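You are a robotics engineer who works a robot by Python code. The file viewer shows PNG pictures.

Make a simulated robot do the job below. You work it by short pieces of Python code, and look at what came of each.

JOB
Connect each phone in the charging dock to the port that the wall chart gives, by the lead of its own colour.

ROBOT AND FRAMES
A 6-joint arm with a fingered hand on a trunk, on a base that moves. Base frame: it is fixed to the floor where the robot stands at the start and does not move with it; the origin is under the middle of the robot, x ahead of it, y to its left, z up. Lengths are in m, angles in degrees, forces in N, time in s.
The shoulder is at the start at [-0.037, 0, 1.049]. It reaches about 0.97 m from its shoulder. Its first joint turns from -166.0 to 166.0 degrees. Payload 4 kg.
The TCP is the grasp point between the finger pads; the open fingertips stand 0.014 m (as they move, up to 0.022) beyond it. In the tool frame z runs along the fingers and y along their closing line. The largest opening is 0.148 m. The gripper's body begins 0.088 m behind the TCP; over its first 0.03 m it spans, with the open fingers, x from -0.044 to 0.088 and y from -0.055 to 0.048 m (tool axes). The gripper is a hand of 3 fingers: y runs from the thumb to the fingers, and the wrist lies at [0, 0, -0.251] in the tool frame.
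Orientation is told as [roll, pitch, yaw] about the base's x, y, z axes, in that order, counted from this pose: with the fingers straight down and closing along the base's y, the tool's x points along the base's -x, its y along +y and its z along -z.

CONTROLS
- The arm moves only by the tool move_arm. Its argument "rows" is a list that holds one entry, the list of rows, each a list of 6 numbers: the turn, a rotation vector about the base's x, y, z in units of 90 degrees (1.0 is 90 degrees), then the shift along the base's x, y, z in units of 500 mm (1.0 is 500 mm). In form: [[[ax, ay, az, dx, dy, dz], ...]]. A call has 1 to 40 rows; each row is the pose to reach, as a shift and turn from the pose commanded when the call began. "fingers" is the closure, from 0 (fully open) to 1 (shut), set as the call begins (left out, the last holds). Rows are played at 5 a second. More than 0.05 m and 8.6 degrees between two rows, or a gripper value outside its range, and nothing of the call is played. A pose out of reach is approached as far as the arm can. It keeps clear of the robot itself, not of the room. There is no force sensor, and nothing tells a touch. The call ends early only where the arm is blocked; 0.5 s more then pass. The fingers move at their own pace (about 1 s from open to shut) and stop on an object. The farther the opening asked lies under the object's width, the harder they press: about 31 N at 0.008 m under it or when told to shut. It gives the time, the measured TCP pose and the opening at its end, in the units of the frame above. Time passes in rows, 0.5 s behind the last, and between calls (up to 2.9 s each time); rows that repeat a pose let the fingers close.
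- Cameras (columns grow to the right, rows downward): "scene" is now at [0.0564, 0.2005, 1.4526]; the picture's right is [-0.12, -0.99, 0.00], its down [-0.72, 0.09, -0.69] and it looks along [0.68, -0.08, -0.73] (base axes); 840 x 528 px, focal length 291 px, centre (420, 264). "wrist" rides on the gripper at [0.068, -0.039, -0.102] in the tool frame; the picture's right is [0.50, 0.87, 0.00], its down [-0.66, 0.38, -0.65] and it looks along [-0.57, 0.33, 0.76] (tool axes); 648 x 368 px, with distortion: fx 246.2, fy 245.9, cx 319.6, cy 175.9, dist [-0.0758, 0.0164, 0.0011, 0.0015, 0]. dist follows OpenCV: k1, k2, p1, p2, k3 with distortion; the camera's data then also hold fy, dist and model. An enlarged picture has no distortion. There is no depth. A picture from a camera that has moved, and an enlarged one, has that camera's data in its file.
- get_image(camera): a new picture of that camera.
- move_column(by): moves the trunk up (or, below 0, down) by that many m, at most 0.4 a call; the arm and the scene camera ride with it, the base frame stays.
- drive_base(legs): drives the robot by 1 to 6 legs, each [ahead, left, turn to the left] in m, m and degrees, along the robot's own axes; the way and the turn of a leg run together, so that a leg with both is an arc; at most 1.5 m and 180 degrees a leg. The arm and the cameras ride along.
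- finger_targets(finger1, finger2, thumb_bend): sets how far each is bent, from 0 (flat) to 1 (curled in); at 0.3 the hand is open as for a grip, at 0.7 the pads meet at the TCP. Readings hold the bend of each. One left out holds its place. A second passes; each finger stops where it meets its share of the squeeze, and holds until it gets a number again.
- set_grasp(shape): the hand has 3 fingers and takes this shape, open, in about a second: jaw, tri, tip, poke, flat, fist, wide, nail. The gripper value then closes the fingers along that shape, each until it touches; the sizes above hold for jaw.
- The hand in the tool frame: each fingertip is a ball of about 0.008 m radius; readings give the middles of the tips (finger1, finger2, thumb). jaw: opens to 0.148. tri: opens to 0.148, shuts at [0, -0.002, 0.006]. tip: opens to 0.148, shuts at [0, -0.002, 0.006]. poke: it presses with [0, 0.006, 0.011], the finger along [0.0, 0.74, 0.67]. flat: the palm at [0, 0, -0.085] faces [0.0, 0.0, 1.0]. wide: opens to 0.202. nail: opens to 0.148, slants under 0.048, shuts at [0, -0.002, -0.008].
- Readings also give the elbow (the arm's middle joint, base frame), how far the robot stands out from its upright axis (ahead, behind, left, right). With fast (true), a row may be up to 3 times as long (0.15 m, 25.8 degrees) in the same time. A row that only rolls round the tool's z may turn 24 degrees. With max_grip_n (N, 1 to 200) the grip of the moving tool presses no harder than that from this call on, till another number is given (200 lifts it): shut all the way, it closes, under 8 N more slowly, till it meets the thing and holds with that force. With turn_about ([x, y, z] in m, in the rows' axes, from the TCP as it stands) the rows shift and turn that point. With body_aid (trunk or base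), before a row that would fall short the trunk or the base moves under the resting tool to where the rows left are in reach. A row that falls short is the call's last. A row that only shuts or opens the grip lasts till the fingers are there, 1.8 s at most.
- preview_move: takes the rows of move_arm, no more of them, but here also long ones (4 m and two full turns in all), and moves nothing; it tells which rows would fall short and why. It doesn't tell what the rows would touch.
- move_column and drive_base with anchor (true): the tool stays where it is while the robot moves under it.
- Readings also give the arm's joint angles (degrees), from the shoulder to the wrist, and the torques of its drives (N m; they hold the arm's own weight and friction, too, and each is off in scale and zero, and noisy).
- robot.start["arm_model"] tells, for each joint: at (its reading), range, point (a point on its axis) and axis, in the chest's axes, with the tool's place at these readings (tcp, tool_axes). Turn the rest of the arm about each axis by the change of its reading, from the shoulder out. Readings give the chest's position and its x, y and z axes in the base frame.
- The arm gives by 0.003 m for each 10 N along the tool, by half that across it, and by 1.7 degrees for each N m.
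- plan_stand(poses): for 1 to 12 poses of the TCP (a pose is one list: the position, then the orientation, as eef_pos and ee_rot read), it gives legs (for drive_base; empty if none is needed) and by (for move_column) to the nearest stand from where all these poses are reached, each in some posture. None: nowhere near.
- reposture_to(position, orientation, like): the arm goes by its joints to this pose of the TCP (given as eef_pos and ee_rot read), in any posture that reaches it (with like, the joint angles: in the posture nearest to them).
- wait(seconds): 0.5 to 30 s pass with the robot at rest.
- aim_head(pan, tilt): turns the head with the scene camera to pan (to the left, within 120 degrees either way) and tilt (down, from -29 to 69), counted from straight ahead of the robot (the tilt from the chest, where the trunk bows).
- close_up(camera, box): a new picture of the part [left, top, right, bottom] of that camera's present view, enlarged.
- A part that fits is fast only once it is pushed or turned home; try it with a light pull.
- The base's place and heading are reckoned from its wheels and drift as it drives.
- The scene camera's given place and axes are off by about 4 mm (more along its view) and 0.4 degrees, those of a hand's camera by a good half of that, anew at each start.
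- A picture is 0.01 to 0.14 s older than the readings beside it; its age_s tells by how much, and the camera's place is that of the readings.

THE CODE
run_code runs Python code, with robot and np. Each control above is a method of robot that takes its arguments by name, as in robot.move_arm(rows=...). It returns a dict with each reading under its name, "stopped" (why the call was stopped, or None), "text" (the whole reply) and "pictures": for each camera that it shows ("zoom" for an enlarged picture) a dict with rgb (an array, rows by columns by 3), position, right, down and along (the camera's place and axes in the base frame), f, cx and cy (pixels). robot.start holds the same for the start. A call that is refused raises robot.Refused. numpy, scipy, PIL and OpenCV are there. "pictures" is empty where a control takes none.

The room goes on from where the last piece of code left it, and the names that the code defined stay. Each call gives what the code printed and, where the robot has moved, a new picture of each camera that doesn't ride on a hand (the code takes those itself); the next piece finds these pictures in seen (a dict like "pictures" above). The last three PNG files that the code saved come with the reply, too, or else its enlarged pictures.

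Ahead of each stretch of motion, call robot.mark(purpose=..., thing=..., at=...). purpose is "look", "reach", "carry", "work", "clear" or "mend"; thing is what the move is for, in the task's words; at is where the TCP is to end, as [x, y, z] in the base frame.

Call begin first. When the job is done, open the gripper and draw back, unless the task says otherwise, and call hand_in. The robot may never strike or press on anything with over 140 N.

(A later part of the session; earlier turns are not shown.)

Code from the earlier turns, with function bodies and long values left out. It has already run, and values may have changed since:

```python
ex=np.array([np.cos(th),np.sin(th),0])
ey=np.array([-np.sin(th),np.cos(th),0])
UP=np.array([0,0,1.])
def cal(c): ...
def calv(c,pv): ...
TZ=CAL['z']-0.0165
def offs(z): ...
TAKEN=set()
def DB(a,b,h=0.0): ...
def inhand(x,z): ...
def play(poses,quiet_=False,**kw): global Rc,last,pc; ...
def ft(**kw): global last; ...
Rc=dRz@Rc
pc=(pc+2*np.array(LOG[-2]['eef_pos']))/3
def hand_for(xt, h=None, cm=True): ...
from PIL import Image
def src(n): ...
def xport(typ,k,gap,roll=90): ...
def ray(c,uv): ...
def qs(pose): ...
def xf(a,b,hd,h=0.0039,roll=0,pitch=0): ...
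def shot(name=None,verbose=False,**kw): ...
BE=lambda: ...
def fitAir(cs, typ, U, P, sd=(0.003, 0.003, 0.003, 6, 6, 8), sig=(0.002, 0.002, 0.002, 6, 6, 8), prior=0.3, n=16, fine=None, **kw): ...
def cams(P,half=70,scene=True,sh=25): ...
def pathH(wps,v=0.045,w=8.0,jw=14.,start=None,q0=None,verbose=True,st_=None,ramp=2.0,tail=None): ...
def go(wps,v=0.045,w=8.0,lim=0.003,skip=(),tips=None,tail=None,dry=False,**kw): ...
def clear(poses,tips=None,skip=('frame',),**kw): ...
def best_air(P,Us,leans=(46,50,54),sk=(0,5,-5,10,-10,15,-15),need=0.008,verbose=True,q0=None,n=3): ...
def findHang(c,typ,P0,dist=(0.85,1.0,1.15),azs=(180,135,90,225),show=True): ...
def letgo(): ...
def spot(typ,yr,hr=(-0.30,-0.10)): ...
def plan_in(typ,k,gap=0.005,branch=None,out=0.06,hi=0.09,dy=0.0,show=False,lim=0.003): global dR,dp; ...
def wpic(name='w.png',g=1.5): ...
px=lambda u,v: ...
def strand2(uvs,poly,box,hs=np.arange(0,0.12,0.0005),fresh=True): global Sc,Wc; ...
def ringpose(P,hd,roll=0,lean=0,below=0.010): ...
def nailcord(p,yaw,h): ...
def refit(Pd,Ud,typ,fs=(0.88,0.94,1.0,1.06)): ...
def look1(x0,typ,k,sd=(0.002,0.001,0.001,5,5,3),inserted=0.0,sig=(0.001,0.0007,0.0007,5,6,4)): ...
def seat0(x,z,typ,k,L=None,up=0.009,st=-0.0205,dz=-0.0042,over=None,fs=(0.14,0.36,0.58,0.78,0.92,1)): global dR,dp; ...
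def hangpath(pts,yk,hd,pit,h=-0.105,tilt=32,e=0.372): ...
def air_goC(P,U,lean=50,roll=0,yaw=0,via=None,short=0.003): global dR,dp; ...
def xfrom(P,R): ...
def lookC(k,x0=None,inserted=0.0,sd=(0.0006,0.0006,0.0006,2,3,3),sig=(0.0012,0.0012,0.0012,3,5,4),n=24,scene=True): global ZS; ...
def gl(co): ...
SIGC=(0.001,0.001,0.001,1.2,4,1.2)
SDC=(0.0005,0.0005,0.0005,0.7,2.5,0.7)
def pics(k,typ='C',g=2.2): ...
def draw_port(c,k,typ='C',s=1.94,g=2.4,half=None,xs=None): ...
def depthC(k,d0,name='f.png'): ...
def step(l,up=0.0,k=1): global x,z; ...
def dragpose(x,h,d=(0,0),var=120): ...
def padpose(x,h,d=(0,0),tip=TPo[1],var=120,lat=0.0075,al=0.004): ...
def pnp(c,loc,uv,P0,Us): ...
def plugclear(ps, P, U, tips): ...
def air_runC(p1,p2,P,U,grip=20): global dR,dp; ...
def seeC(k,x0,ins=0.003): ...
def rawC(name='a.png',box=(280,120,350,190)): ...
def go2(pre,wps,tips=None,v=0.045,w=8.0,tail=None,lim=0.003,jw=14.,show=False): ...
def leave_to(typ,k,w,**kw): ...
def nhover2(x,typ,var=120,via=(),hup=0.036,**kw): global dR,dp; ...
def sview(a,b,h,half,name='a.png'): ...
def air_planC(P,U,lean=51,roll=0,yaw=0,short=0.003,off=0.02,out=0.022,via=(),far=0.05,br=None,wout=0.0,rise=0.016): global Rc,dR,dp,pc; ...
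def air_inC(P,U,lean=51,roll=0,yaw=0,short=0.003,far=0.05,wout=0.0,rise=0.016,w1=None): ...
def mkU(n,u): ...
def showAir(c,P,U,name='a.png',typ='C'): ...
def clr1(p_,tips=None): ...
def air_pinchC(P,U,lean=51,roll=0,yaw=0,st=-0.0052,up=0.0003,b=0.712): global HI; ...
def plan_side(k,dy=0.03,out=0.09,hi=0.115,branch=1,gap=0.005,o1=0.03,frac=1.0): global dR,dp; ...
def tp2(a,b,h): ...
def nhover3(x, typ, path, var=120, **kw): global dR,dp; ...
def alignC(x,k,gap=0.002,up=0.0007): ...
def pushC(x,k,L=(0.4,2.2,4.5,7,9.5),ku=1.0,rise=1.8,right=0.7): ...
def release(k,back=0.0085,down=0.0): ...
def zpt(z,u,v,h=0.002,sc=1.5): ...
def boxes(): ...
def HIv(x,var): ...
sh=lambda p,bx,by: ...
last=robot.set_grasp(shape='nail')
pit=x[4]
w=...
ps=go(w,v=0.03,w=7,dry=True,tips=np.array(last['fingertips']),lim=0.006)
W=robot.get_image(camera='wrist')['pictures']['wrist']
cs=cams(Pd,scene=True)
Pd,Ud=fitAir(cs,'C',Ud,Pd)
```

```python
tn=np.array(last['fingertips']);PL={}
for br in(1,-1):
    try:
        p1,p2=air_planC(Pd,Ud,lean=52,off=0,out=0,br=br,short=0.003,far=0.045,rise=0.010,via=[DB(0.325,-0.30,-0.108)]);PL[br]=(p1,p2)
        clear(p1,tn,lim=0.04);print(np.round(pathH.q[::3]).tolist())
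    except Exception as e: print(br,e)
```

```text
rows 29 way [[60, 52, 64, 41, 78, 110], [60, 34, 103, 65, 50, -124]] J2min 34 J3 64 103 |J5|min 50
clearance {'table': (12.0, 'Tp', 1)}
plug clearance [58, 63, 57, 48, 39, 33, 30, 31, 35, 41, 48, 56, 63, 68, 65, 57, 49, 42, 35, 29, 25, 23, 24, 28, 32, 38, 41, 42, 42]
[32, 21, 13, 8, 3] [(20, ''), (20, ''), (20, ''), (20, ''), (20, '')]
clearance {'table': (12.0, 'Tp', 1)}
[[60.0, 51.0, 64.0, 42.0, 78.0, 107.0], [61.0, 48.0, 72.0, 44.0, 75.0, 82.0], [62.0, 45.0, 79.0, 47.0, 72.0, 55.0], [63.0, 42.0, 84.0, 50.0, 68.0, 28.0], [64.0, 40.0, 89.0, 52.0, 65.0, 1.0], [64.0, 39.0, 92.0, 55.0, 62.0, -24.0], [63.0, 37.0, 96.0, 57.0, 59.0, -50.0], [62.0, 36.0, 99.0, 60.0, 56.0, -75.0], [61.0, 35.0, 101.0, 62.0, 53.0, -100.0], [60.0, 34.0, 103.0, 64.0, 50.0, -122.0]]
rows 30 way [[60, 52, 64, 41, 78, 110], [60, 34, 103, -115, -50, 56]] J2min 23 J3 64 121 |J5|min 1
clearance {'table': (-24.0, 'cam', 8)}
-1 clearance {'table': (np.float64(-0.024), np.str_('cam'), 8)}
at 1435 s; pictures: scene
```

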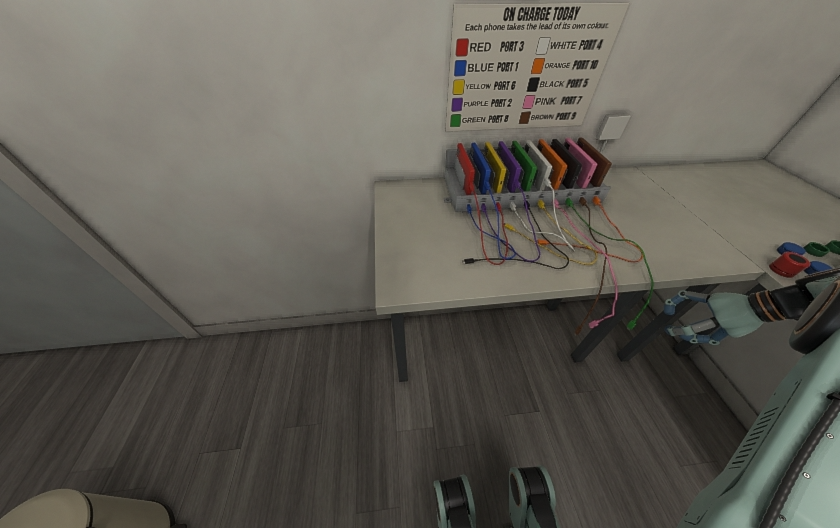

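```python
p1,p2=PL[1]
robot.mark(purpose='reach',thing='green lead, hanging phone plug',at=p2[-1][0].tolist())
play(p1,max_grip_n=20);ft(finger1=0.62,finger2=0.62,thumb_bend=1.0);play([(pc,Rc)]+p2)
Pd,Ud=refit(Pd,Ud,'C',fs=(0.95,1.0,1.05));dp,dR=offs(cams(Pd,scene=False)[0]);print(dp*1e3)
```

```text
t 1441.5 tips [[27.9, 16.5, -7.1], [-27.7, 16.3, -7.2], [0.6, -32.9, -7.1]] q [60, 34, 104, 65, 49, -125] tq [4.62, -20.02, -5.71, 0.45, 0.21, 0.18] err [-0.3 -0.1 -0.7]
t 1442.7 bend [0.67, 0.67, 0.92] tips [[14.9, 9.0, 0.9], [-14.5, 8.9, 0.6], [0.5, 10.1, -23.8]] 
t 1444.1 tips [[20.3, 11.9, 5.9], [-21.0, 11.2, 5.4], [-0.1, 28.1, -38.3]] q [55, 36, 101, 66, 47, -122] tq [4.71, -21.39, -5.15, 0.61, 0.26, 0.07] err [ 0.6 -1.3 -0.4]
no ports in view
[108, 107, 106]
fitJ C [ 390.19 -249.04 -134.88] [-27.3  -0.   90. ] inl ['140/159'] sd [0.19 0.2  0.32] [0.3 0.5 0.4]
  plug frame: L [ -6.7  -3.  -18.2] R [-5.9 -1.7 23.1] heights L,R [-137.9 -136.5] hand [ 1.2 50.6 -3. ]
air [ 390.2 -249.  -134.9] nose [-0.12  0.01 -0.99] up [-0.96 -0.24  0.12] tips [[-5.9, -23.1, -1.7], [-6.7, 18.2, -3.0], [-50.8, -2.8, 12.7]] hand [ 1.1 50.6 -3. ]
no ports in view
[-0.6689 -1.4227  3.0918]
at 1444 s; pictures: scene, f.png, w.png
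```

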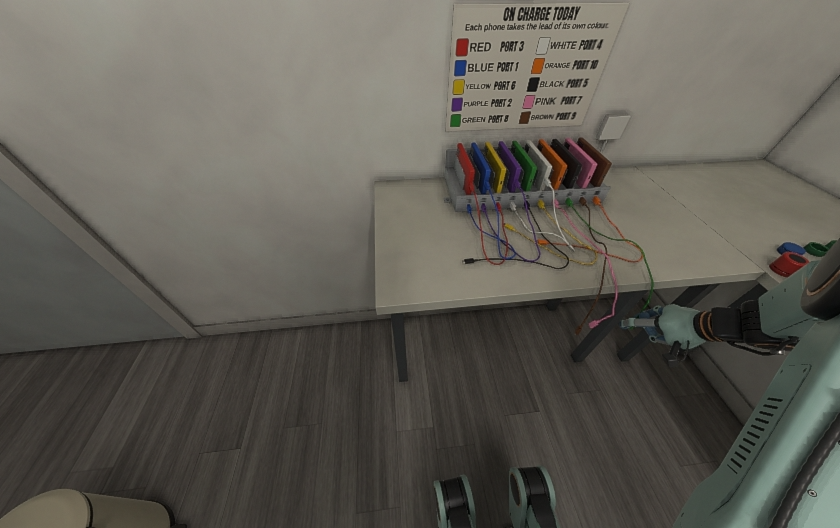

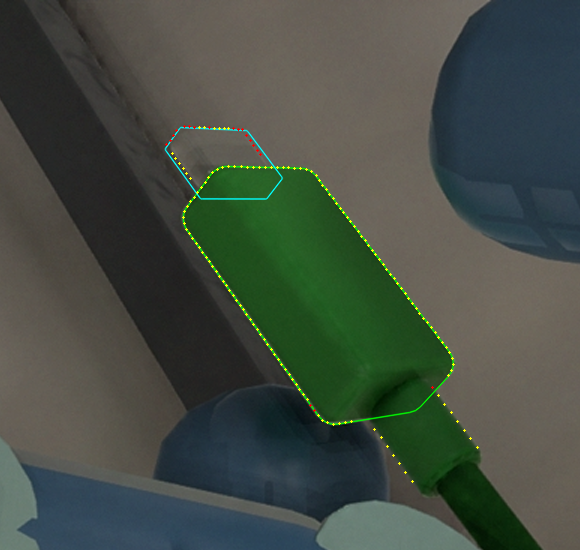

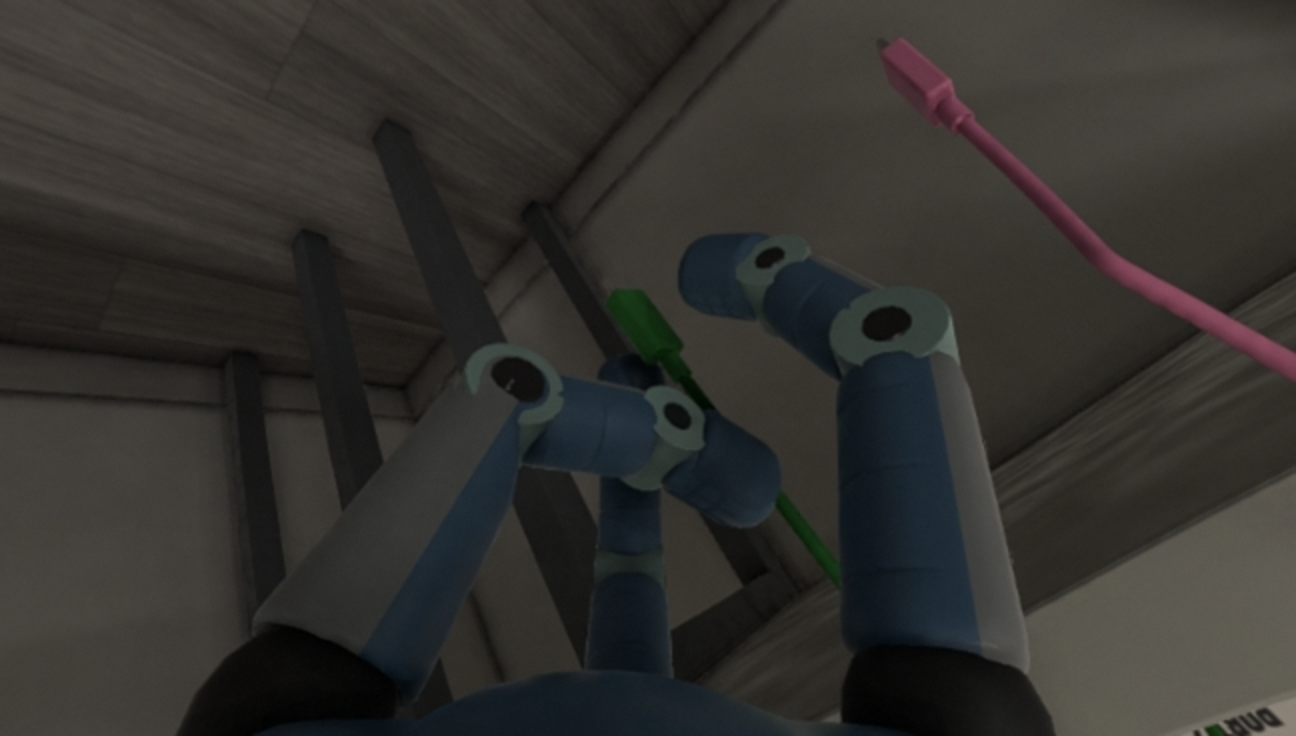

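```python
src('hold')
CUR='pink'
try:
    cs=cams(DB(0.39,-0.16,-0.13),half=110,scene=True,sh=30)
    Wp,pv=shot(verbose=False);Wc=calv(Wp,pv);o1,d1=ray(Wc,(917/2,80/2));Sc=cal(robot.get_image(camera='scene')['pictures']['scene']);o2,d2=ray(Sc,(595,325))
    t=np.linalg.lstsq(np.c_[d1,-d2],o2-o1,rcond=None)[0];Pp=(o1+d1*t[0]+o2+d2*t[1])/2;print('pink',np.round(BE()@(Pp-[0,0,TZ])*1e3),np.linalg.norm(o1+d1*t[0]-o2-d2*t[1]))
    cs=cams(Pp,half=60,scene=True,sh=25);Pp,Up=findHang(cs[0],'C',Pp,dist=(1.0,));Pp,Up=fitAir(cs,'C',Up,Pp);Image.open('f.png').save('b.png')
finally: CUR='green'
Pd,Ud=air_pinchC(Pd,Ud,lean=52,up=0.0015)
```

```text
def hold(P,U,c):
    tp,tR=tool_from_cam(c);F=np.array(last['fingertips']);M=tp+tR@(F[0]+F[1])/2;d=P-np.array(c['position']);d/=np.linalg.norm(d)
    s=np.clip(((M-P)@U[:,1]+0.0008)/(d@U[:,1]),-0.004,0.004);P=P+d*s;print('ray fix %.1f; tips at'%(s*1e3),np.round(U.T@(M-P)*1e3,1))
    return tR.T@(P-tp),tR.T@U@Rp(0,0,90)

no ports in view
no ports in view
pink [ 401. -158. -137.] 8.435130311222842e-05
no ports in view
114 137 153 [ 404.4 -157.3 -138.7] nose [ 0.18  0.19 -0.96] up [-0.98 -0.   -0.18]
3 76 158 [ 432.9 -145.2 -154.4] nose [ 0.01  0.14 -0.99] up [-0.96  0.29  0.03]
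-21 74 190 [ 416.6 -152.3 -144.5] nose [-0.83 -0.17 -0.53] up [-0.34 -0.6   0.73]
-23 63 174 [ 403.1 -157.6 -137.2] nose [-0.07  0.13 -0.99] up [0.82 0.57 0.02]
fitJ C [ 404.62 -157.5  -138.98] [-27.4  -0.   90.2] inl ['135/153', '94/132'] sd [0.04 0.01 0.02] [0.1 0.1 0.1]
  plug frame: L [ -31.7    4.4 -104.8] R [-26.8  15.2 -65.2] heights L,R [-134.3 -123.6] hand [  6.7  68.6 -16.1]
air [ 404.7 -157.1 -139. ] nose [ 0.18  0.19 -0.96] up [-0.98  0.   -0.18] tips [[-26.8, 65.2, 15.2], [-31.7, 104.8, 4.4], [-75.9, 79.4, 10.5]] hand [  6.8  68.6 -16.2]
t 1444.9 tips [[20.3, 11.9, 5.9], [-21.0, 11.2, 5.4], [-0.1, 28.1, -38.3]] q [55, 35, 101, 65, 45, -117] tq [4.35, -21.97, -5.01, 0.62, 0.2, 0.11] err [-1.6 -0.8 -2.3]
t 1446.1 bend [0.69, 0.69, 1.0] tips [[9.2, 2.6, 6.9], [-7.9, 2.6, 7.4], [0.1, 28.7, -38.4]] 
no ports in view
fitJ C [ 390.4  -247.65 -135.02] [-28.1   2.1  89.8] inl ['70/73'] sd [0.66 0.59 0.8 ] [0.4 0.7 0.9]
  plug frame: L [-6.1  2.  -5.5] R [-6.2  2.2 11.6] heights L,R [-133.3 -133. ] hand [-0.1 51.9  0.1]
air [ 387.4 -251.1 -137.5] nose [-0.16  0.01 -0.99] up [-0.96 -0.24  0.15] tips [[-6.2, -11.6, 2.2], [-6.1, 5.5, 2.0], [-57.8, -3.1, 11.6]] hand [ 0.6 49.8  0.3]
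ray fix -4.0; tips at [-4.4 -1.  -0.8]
at 1446 s; pictures: scene, b.png, w.png, f.png
```

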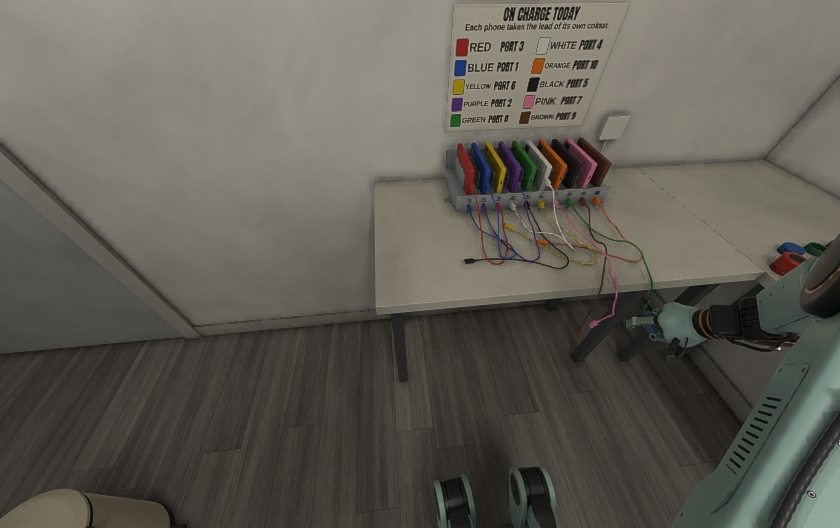

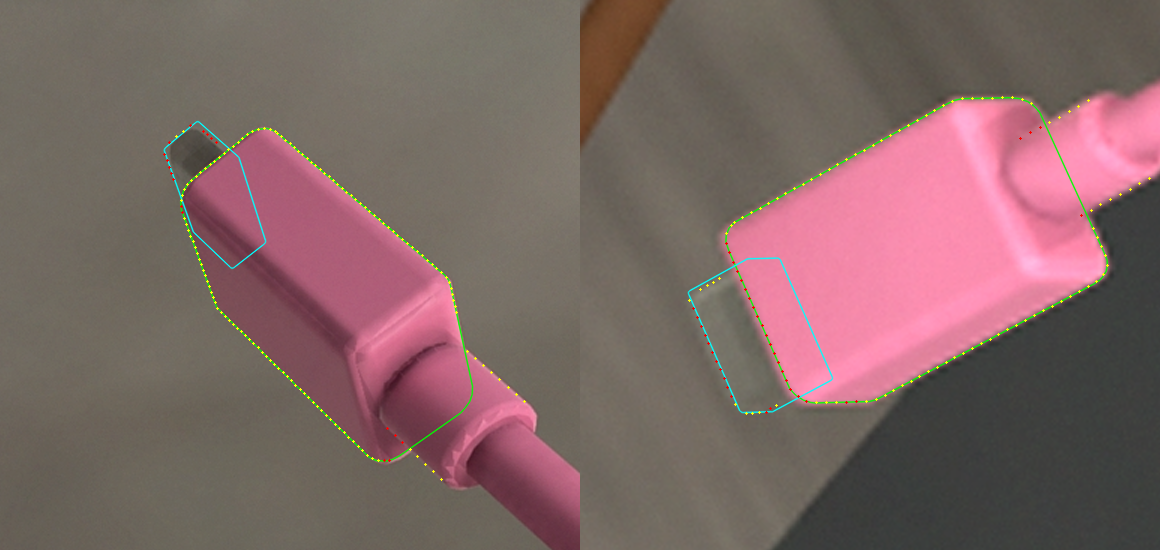

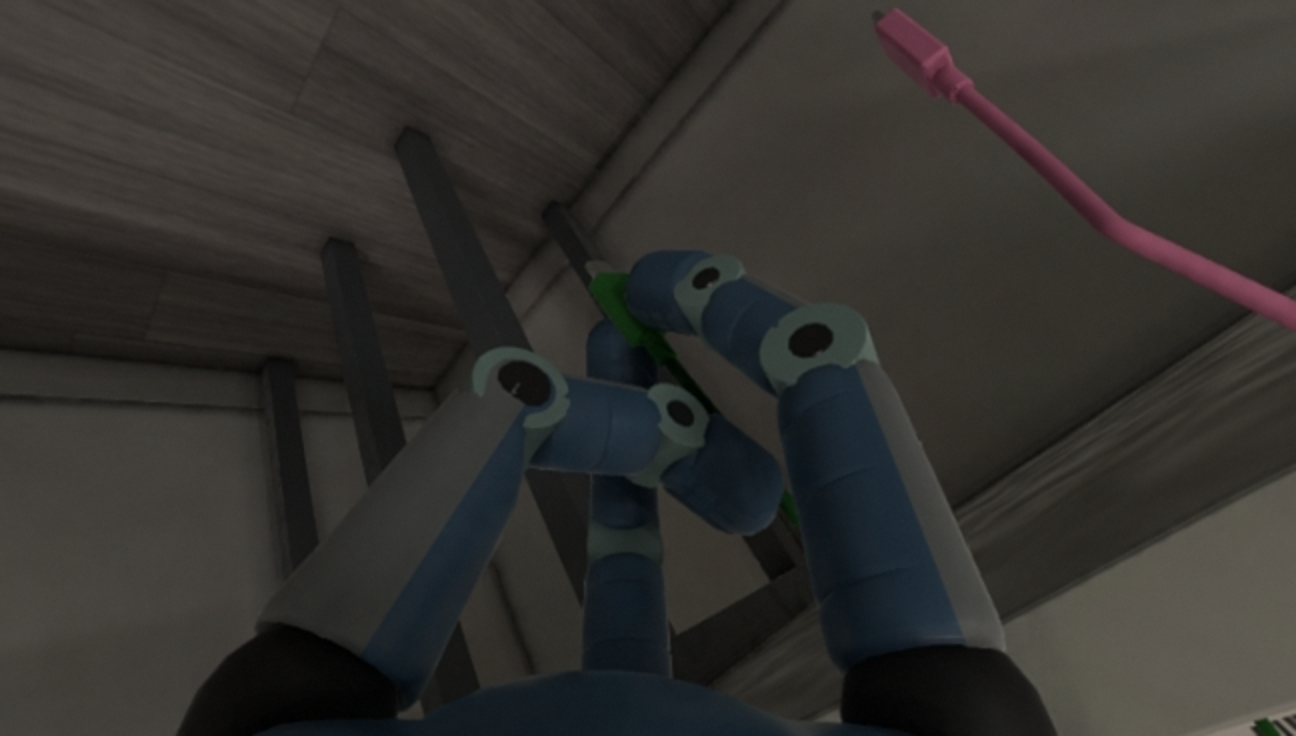

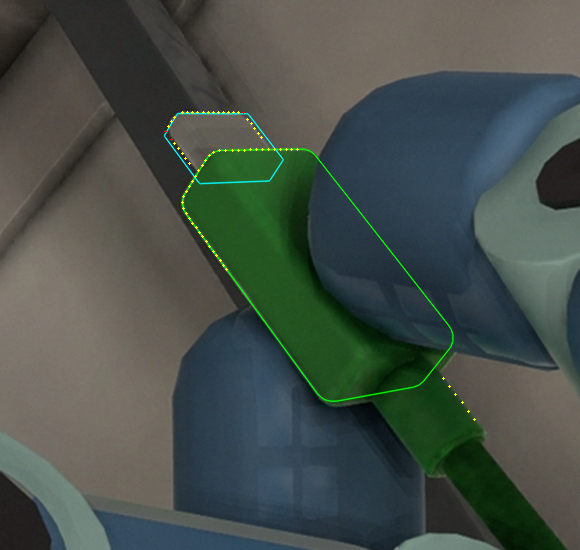

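```python
k=5
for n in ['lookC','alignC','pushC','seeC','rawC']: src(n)
print(TAKEN,qs(hand_for(xport('C',k,-0.016))))
ps=plan_in('C',k,dy=0.0,branch=1,hi=0.125,show=True,lim=0.002)
```

```text
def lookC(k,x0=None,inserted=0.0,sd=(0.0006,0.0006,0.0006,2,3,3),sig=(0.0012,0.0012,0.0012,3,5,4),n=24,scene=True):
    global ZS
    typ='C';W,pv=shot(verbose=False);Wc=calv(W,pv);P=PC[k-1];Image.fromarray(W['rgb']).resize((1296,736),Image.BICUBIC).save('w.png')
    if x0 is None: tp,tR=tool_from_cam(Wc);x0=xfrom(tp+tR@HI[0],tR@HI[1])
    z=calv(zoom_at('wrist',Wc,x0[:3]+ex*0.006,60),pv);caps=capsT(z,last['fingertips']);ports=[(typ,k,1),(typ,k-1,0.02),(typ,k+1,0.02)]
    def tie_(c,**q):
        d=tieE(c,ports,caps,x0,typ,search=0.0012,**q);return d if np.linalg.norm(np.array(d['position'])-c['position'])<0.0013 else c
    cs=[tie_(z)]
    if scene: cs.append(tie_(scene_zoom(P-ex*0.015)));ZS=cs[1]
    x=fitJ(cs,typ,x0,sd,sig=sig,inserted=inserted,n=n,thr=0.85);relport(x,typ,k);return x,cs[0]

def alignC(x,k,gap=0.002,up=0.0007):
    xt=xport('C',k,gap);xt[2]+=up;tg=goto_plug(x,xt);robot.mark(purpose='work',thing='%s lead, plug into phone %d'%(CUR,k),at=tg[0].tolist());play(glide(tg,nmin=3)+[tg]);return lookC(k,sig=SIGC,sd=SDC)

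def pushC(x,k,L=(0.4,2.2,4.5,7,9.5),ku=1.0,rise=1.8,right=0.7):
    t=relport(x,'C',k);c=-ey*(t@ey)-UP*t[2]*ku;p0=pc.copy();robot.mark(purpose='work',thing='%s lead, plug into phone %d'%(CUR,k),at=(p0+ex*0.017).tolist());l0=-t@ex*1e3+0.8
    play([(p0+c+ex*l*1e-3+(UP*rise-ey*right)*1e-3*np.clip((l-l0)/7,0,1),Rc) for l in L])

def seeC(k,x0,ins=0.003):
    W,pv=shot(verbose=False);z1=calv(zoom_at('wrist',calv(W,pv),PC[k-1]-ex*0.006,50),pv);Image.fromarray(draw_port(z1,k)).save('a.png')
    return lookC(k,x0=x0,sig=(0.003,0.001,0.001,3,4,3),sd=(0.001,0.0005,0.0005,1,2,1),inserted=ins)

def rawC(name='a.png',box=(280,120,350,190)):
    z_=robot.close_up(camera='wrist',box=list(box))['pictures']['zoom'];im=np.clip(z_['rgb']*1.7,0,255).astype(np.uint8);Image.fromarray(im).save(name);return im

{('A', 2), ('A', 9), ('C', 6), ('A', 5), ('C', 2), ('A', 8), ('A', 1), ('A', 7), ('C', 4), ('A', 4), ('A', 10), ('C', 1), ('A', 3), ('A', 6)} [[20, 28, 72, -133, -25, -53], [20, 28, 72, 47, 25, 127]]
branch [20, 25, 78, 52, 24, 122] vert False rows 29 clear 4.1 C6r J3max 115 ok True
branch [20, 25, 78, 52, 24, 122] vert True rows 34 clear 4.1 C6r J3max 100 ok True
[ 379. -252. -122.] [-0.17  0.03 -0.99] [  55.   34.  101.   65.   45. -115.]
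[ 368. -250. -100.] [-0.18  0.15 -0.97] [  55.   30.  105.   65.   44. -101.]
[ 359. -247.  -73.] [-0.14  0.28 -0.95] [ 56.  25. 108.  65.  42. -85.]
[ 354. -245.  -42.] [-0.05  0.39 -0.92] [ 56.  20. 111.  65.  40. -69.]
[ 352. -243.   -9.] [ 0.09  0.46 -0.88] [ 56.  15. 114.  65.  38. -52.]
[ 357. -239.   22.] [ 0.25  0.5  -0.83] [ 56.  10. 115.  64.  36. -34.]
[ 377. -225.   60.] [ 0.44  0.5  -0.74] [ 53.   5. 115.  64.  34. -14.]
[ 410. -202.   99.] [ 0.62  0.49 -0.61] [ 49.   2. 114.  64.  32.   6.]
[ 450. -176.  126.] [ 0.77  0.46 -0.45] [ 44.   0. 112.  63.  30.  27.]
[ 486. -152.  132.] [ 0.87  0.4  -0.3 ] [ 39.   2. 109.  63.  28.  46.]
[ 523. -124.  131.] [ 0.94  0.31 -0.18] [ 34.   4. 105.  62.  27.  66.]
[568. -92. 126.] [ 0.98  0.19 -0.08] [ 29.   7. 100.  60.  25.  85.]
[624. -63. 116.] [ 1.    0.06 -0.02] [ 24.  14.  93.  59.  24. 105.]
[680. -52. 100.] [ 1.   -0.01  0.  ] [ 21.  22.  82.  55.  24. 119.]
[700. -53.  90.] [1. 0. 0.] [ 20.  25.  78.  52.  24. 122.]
at 1446 s; pictures: scene
```

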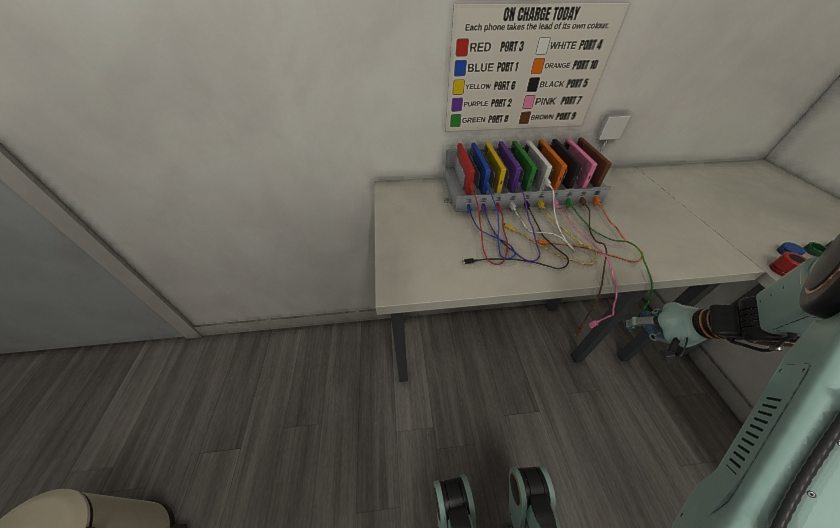

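```python
robot.mark(purpose='carry',thing='green lead, plug to the green phone',at=ps[-1][0].tolist());play(ps)
x,z=lookC(k,sig=SIGC,sd=SDC);HI=inhand(x,z)
```

```text
t 1452.5 tips [[8.4, 5.4, 7.2], [-9.2, 5.1, 7.0], [-0.3, 27.4, -40.8]] q [20, 25, 78, 52, 24, 122] tq [2.65, -22.94, -8.16, 0.53, -0.38, 0.06] err [-1.2  0.2 -0.3]
   tieE n 36 (12 horiz) score 0.40 shift [-0.04  0.04]
   tieE n 29 (11 horiz) score 0.38 shift [-0.15 -0.03]
fitJ C [707.16 -50.43  78.96] [ 0.3 -0.8 90. ] inl ['73/83', '26/32'] sd [0.03 0.08 0.09] [0.3 0.4 0.5]
  plug frame: L [-5.9  1.  -7.7] R [-5.8  0.4  9.9] heights L,R [80.  79.4] hand [28.  49.8  0.8]
  tip rel port: ahead -5.95 left 2.22 up -4.37 | yaw 0.3 pitch -0.8 roll 90.0
at 1452 s; pictures: scene, w.png, f.png
```

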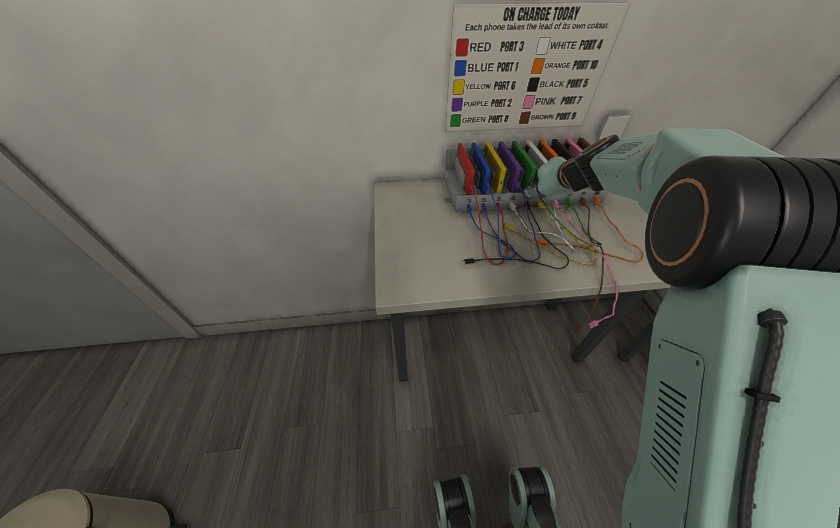

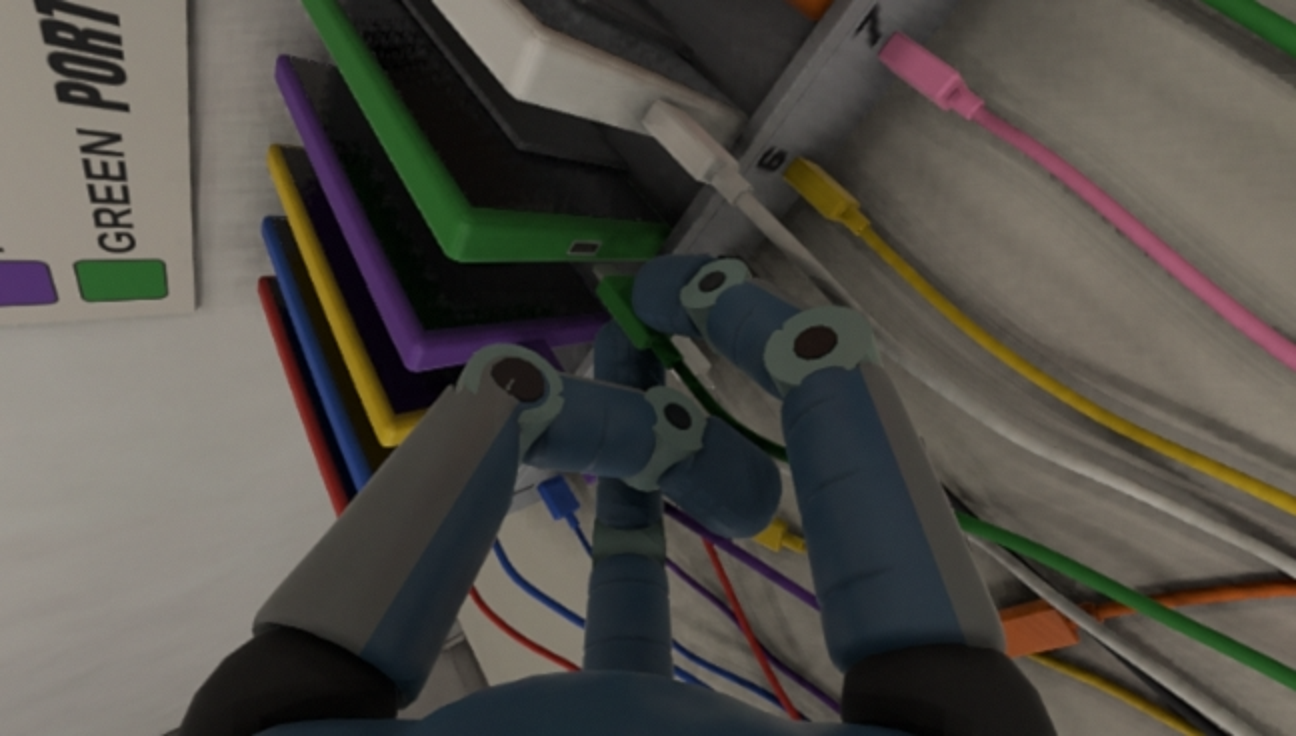

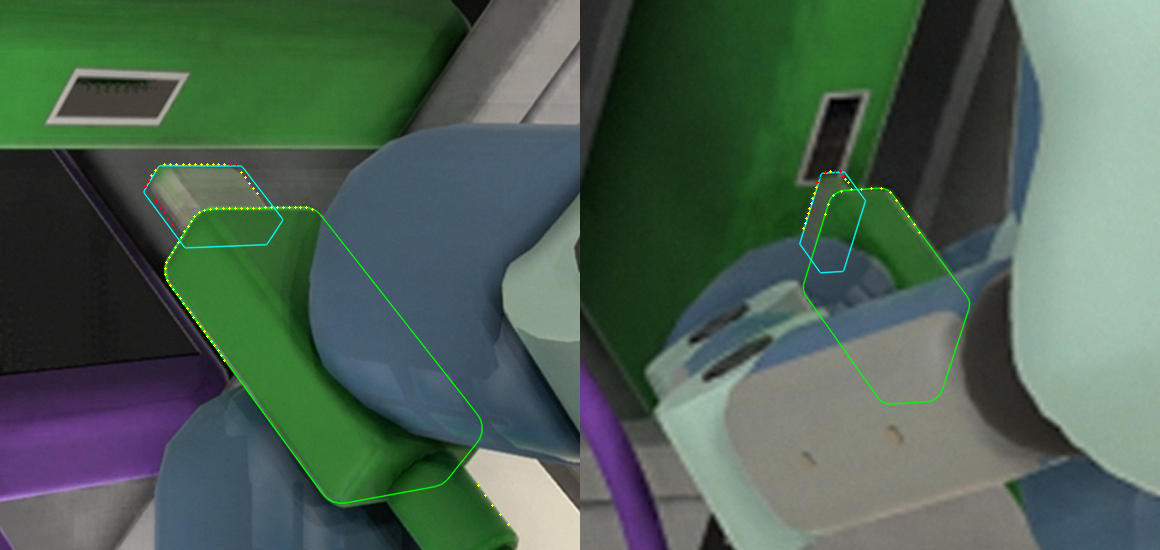

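```python
x,z=alignC(x,k)
```

```text
t 1453.4 tips [[8.4, 5.4, 7.2], [-9.2, 5.1, 7.0], [-0.3, 27.4, -40.8]] q [20, 25, 77, 52, 24, 121] tq [2.26, -23.21, -8.23, 0.57, -0.4, 0.08] err [-1.4  0.6 -1.7]
   tieE n 26 (10 horiz) score 0.42 shift [-0.02  0.06]
   tieE n 22 (8 horiz) score 0.46 shift [-0.29 -0.12]
fitJ C [710.84 -52.59  82.72] [ 0.5 -0.4 90.4] inl ['76/85', '33/34'] sd [0.03 0.08 0.08] [0.3 0.5 0.5]
  plug frame: L [-5.8  0.8 -7.8] R [-5.8  0.3  9.8] heights L,R [83.6 83. ] hand [27.9 50.5  0.8]
  tip rel port: ahead -2.28 left 0.11 up -0.50 | yaw 0.5 pitch -0.4 roll 90.4
at 1453 s; pictures: scene, w.png, f.png
```

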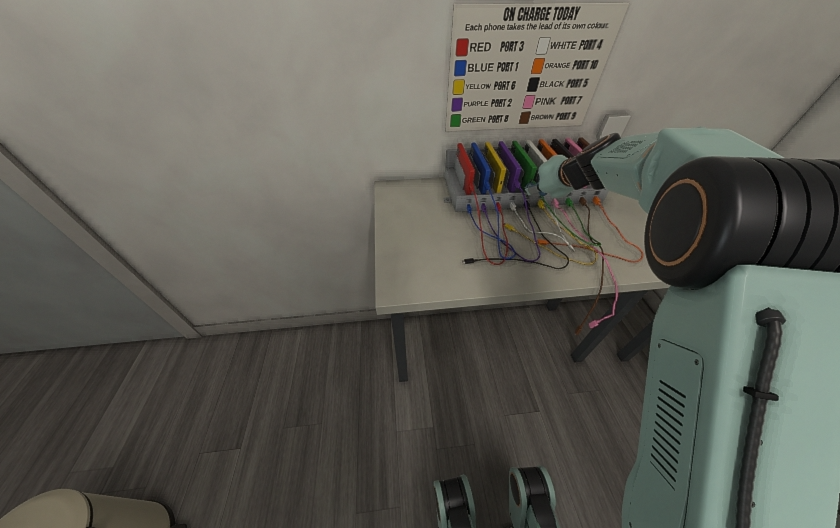

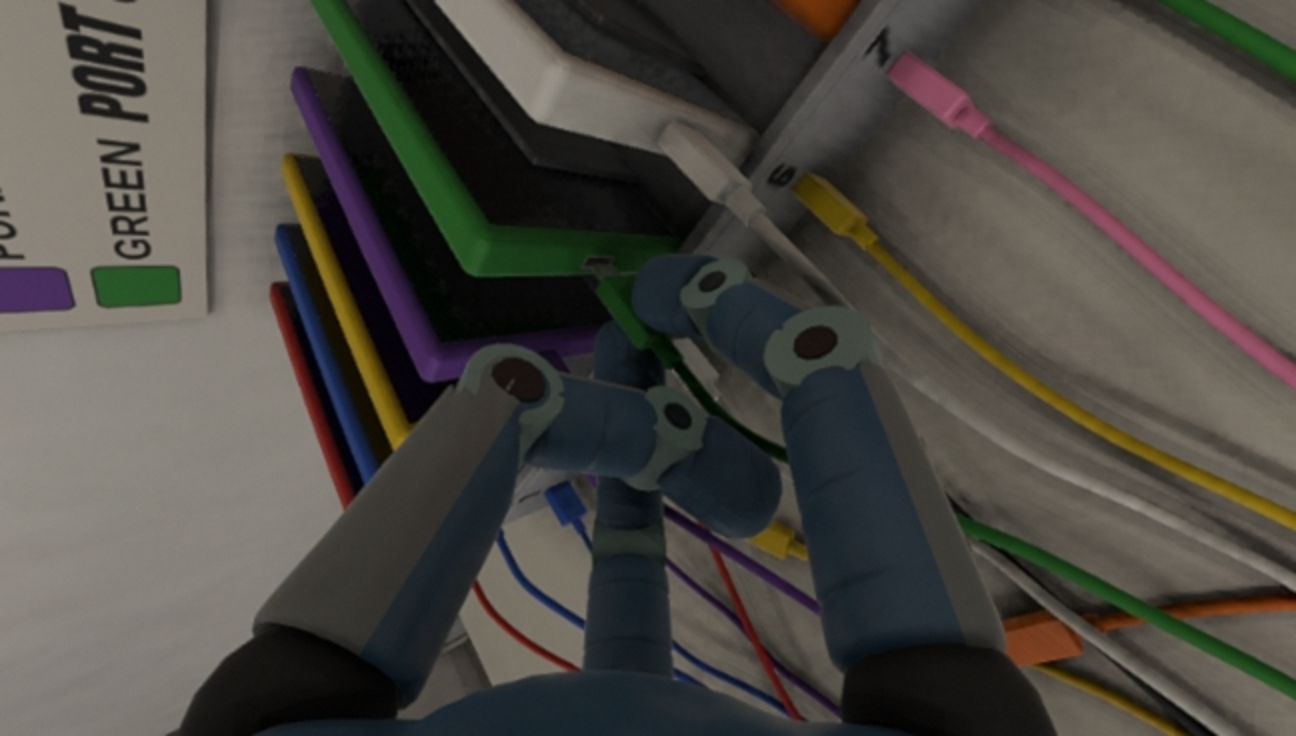

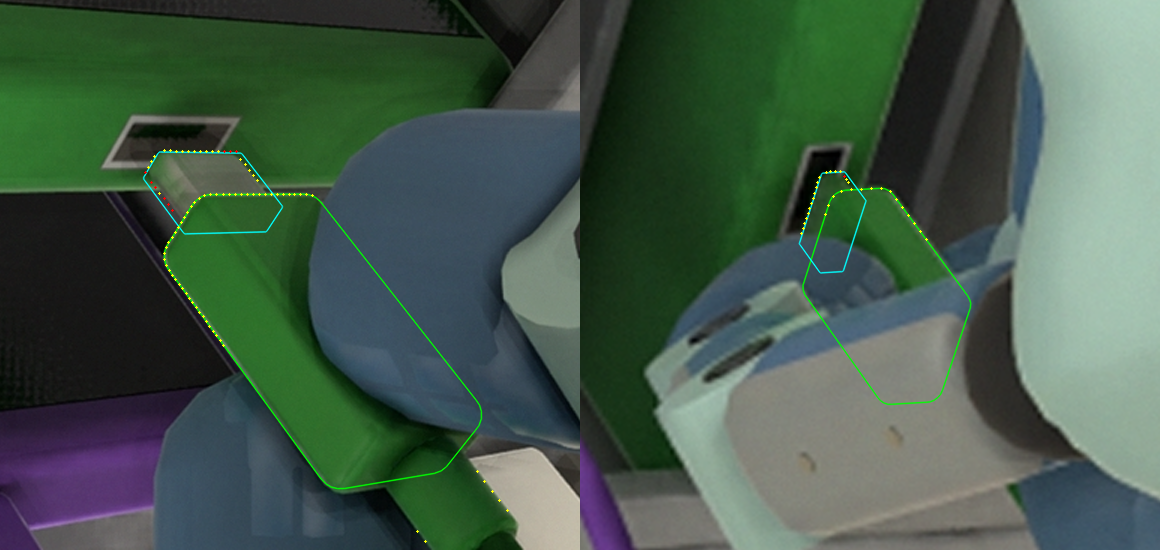

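```python
pushC(x,k,ku=1.2);x,z=seeC(k,xport('C',k,-0.003))
```

```text
tip rel port: ahead -2.28 left 0.11 up -0.50 | yaw 0.5 pitch -0.4 roll 90.4
t 1454.8 tips [[7.9, 8.4, 7.0], [-8.0, 8.6, 6.4], [1.0, 27.0, -40.4]] q [20, 26, 74, 49, 25, 125] tq [1.17, -23.44, -11.38, 0.97, -1.05, 0.14] err [-3.1 -1.7  0.2]
   tieE n 18 (6 horiz) score 0.14 shift [ 0.34 -1.37]
   tieE: too few edges
fitJ C [716.95 -53.89  84.08] [-0.3  1.5 90.3] inl ['52/53', '3/11'] sd [0.1  0.34 0.35] [0.6 1.1 1.1]
  plug frame: L [-6.2  1.7 -5.9] R [-5.4  1.3 10. ] heights L,R [85.6 85.2] hand [27.9 50.3  0.5]
  tip rel port: ahead 3.83 left -1.42 up 1.44 | yaw -0.3 pitch 1.5 roll 90.3
at 1455 s; pictures: scene, a.png, w.png, f.png
```

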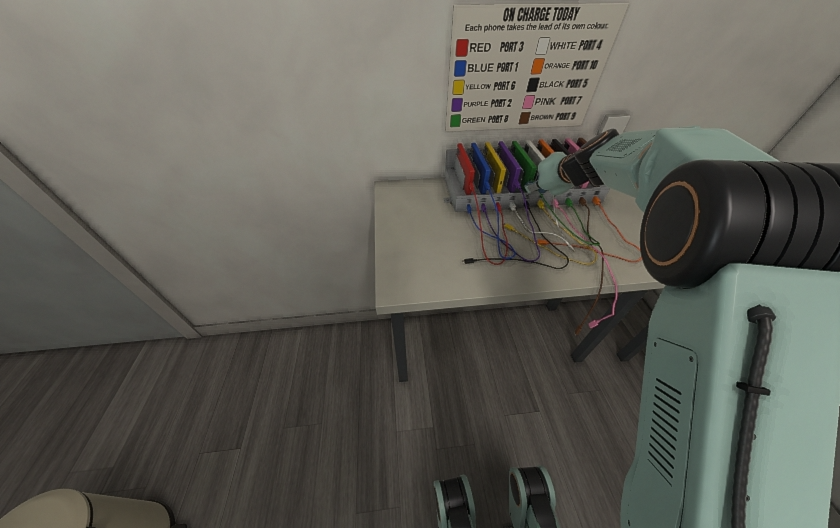

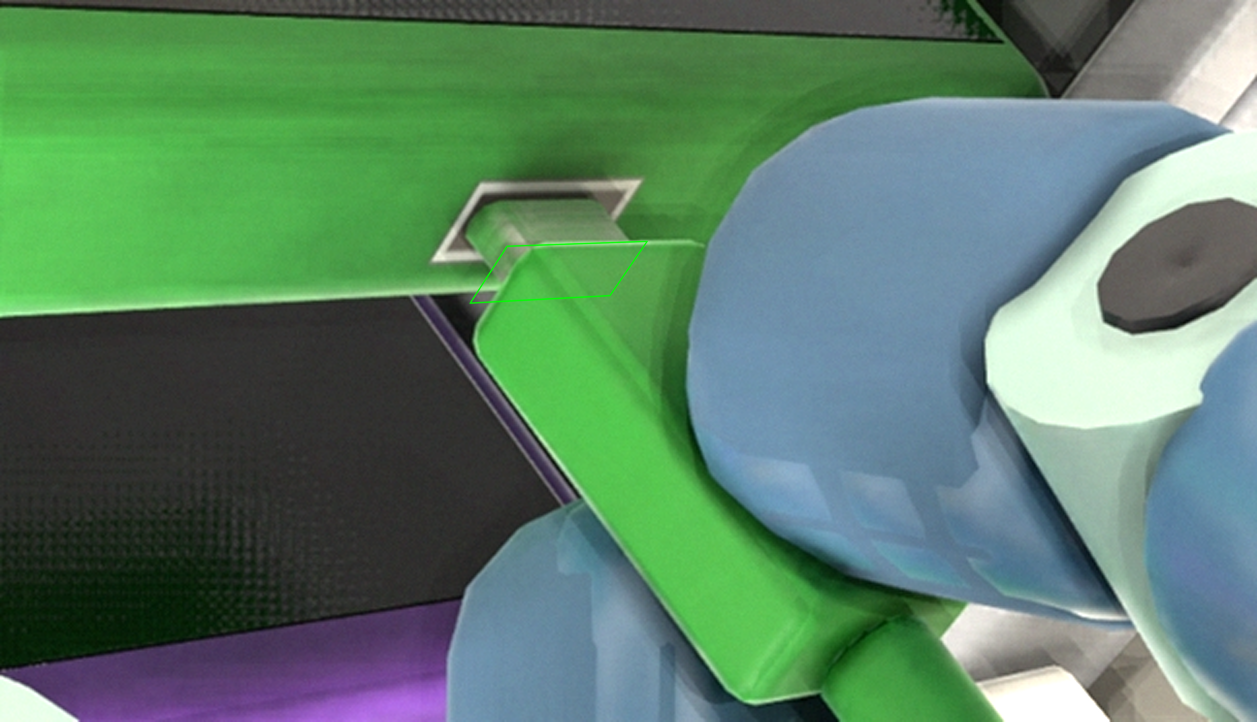

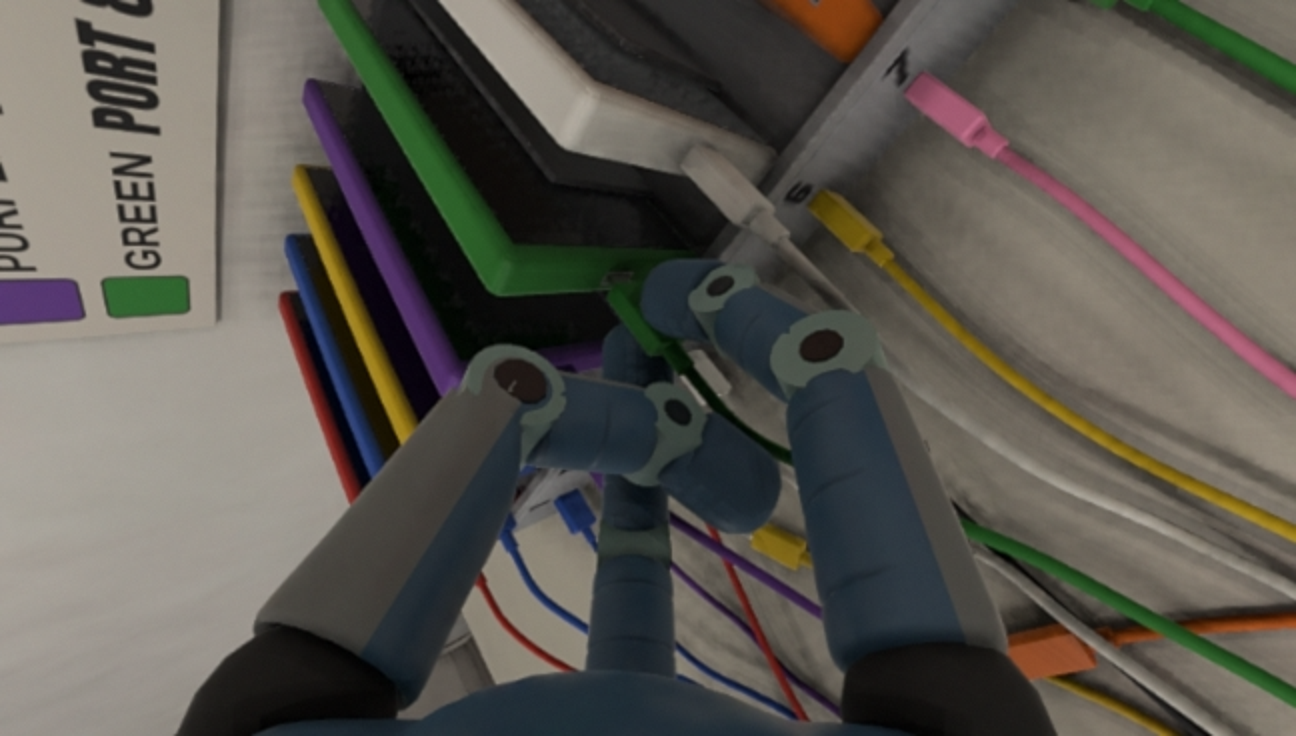

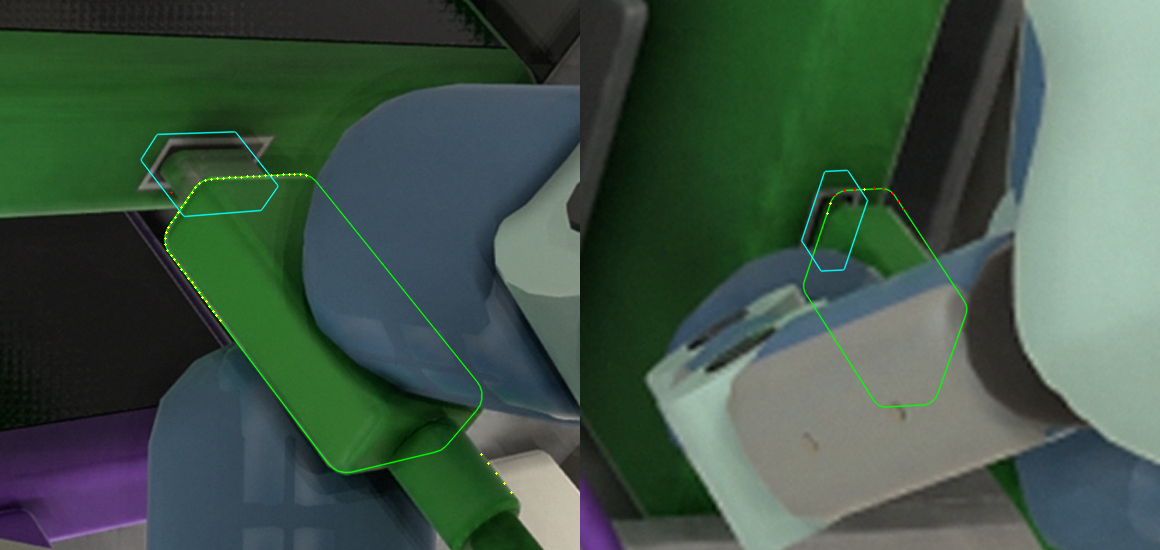

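```python
def more(L,up=0.0,right=0.0):
    p0=pc.copy();play([(p0+(ex*L+UP*up-ey*right)*1e-3*f_,Rc) for f_ in(0.35,0.75,1.0)])
more(4.2,up=0.8,right=0.2);x,z=seeC(k,xport('C',k,-0.005),ins=0.005)
```

```text
t 1455.7 tips [[7.9, 8.4, 7.0], [-8.0, 8.6, 6.4], [-0.7, 27.6, -38.4]] q [20, 27, 73, 48, 25, 126] tq [0.83, -23.62, -11.0, 0.98, -1.07, 0.16] err [-2.9 -1.3 -0.7]
   tieE: too few edges
   tieE: too few edges
Traceback (most recent call last):
  File "code763", line 3, in <module>
    more(4.2,up=0.8,right=0.2);x,z=seeC(k,xport('C',k,-0.005),ins=0.005)
                                   ~~~~^^^^^^^^^^^^^^^^^^^^^^^^^^^^^^^^^
  File "code667", line 6, in seeC
    return lookC(k,x0=x0,sig=(0.003,0.001,0.001,3,4,3),sd=(0.001,0.0005,0.0005,1,2,1),inserted=ins)
  File "code610", line 14, in lookC
    x=fitJ(cs,typ,x0,sd,sig=sig,inserted=inserted,n=n,thr=0.85);relport(x,typ,k);return x,cs[0]
  File "code196", line 34, in fitJ
    x=best['x'];ims=[]
      ~~~~^^^^^
TypeError: 'NoneType' object is not subscriptable
at 1456 s; pictures: scene, a.png, w.png
```

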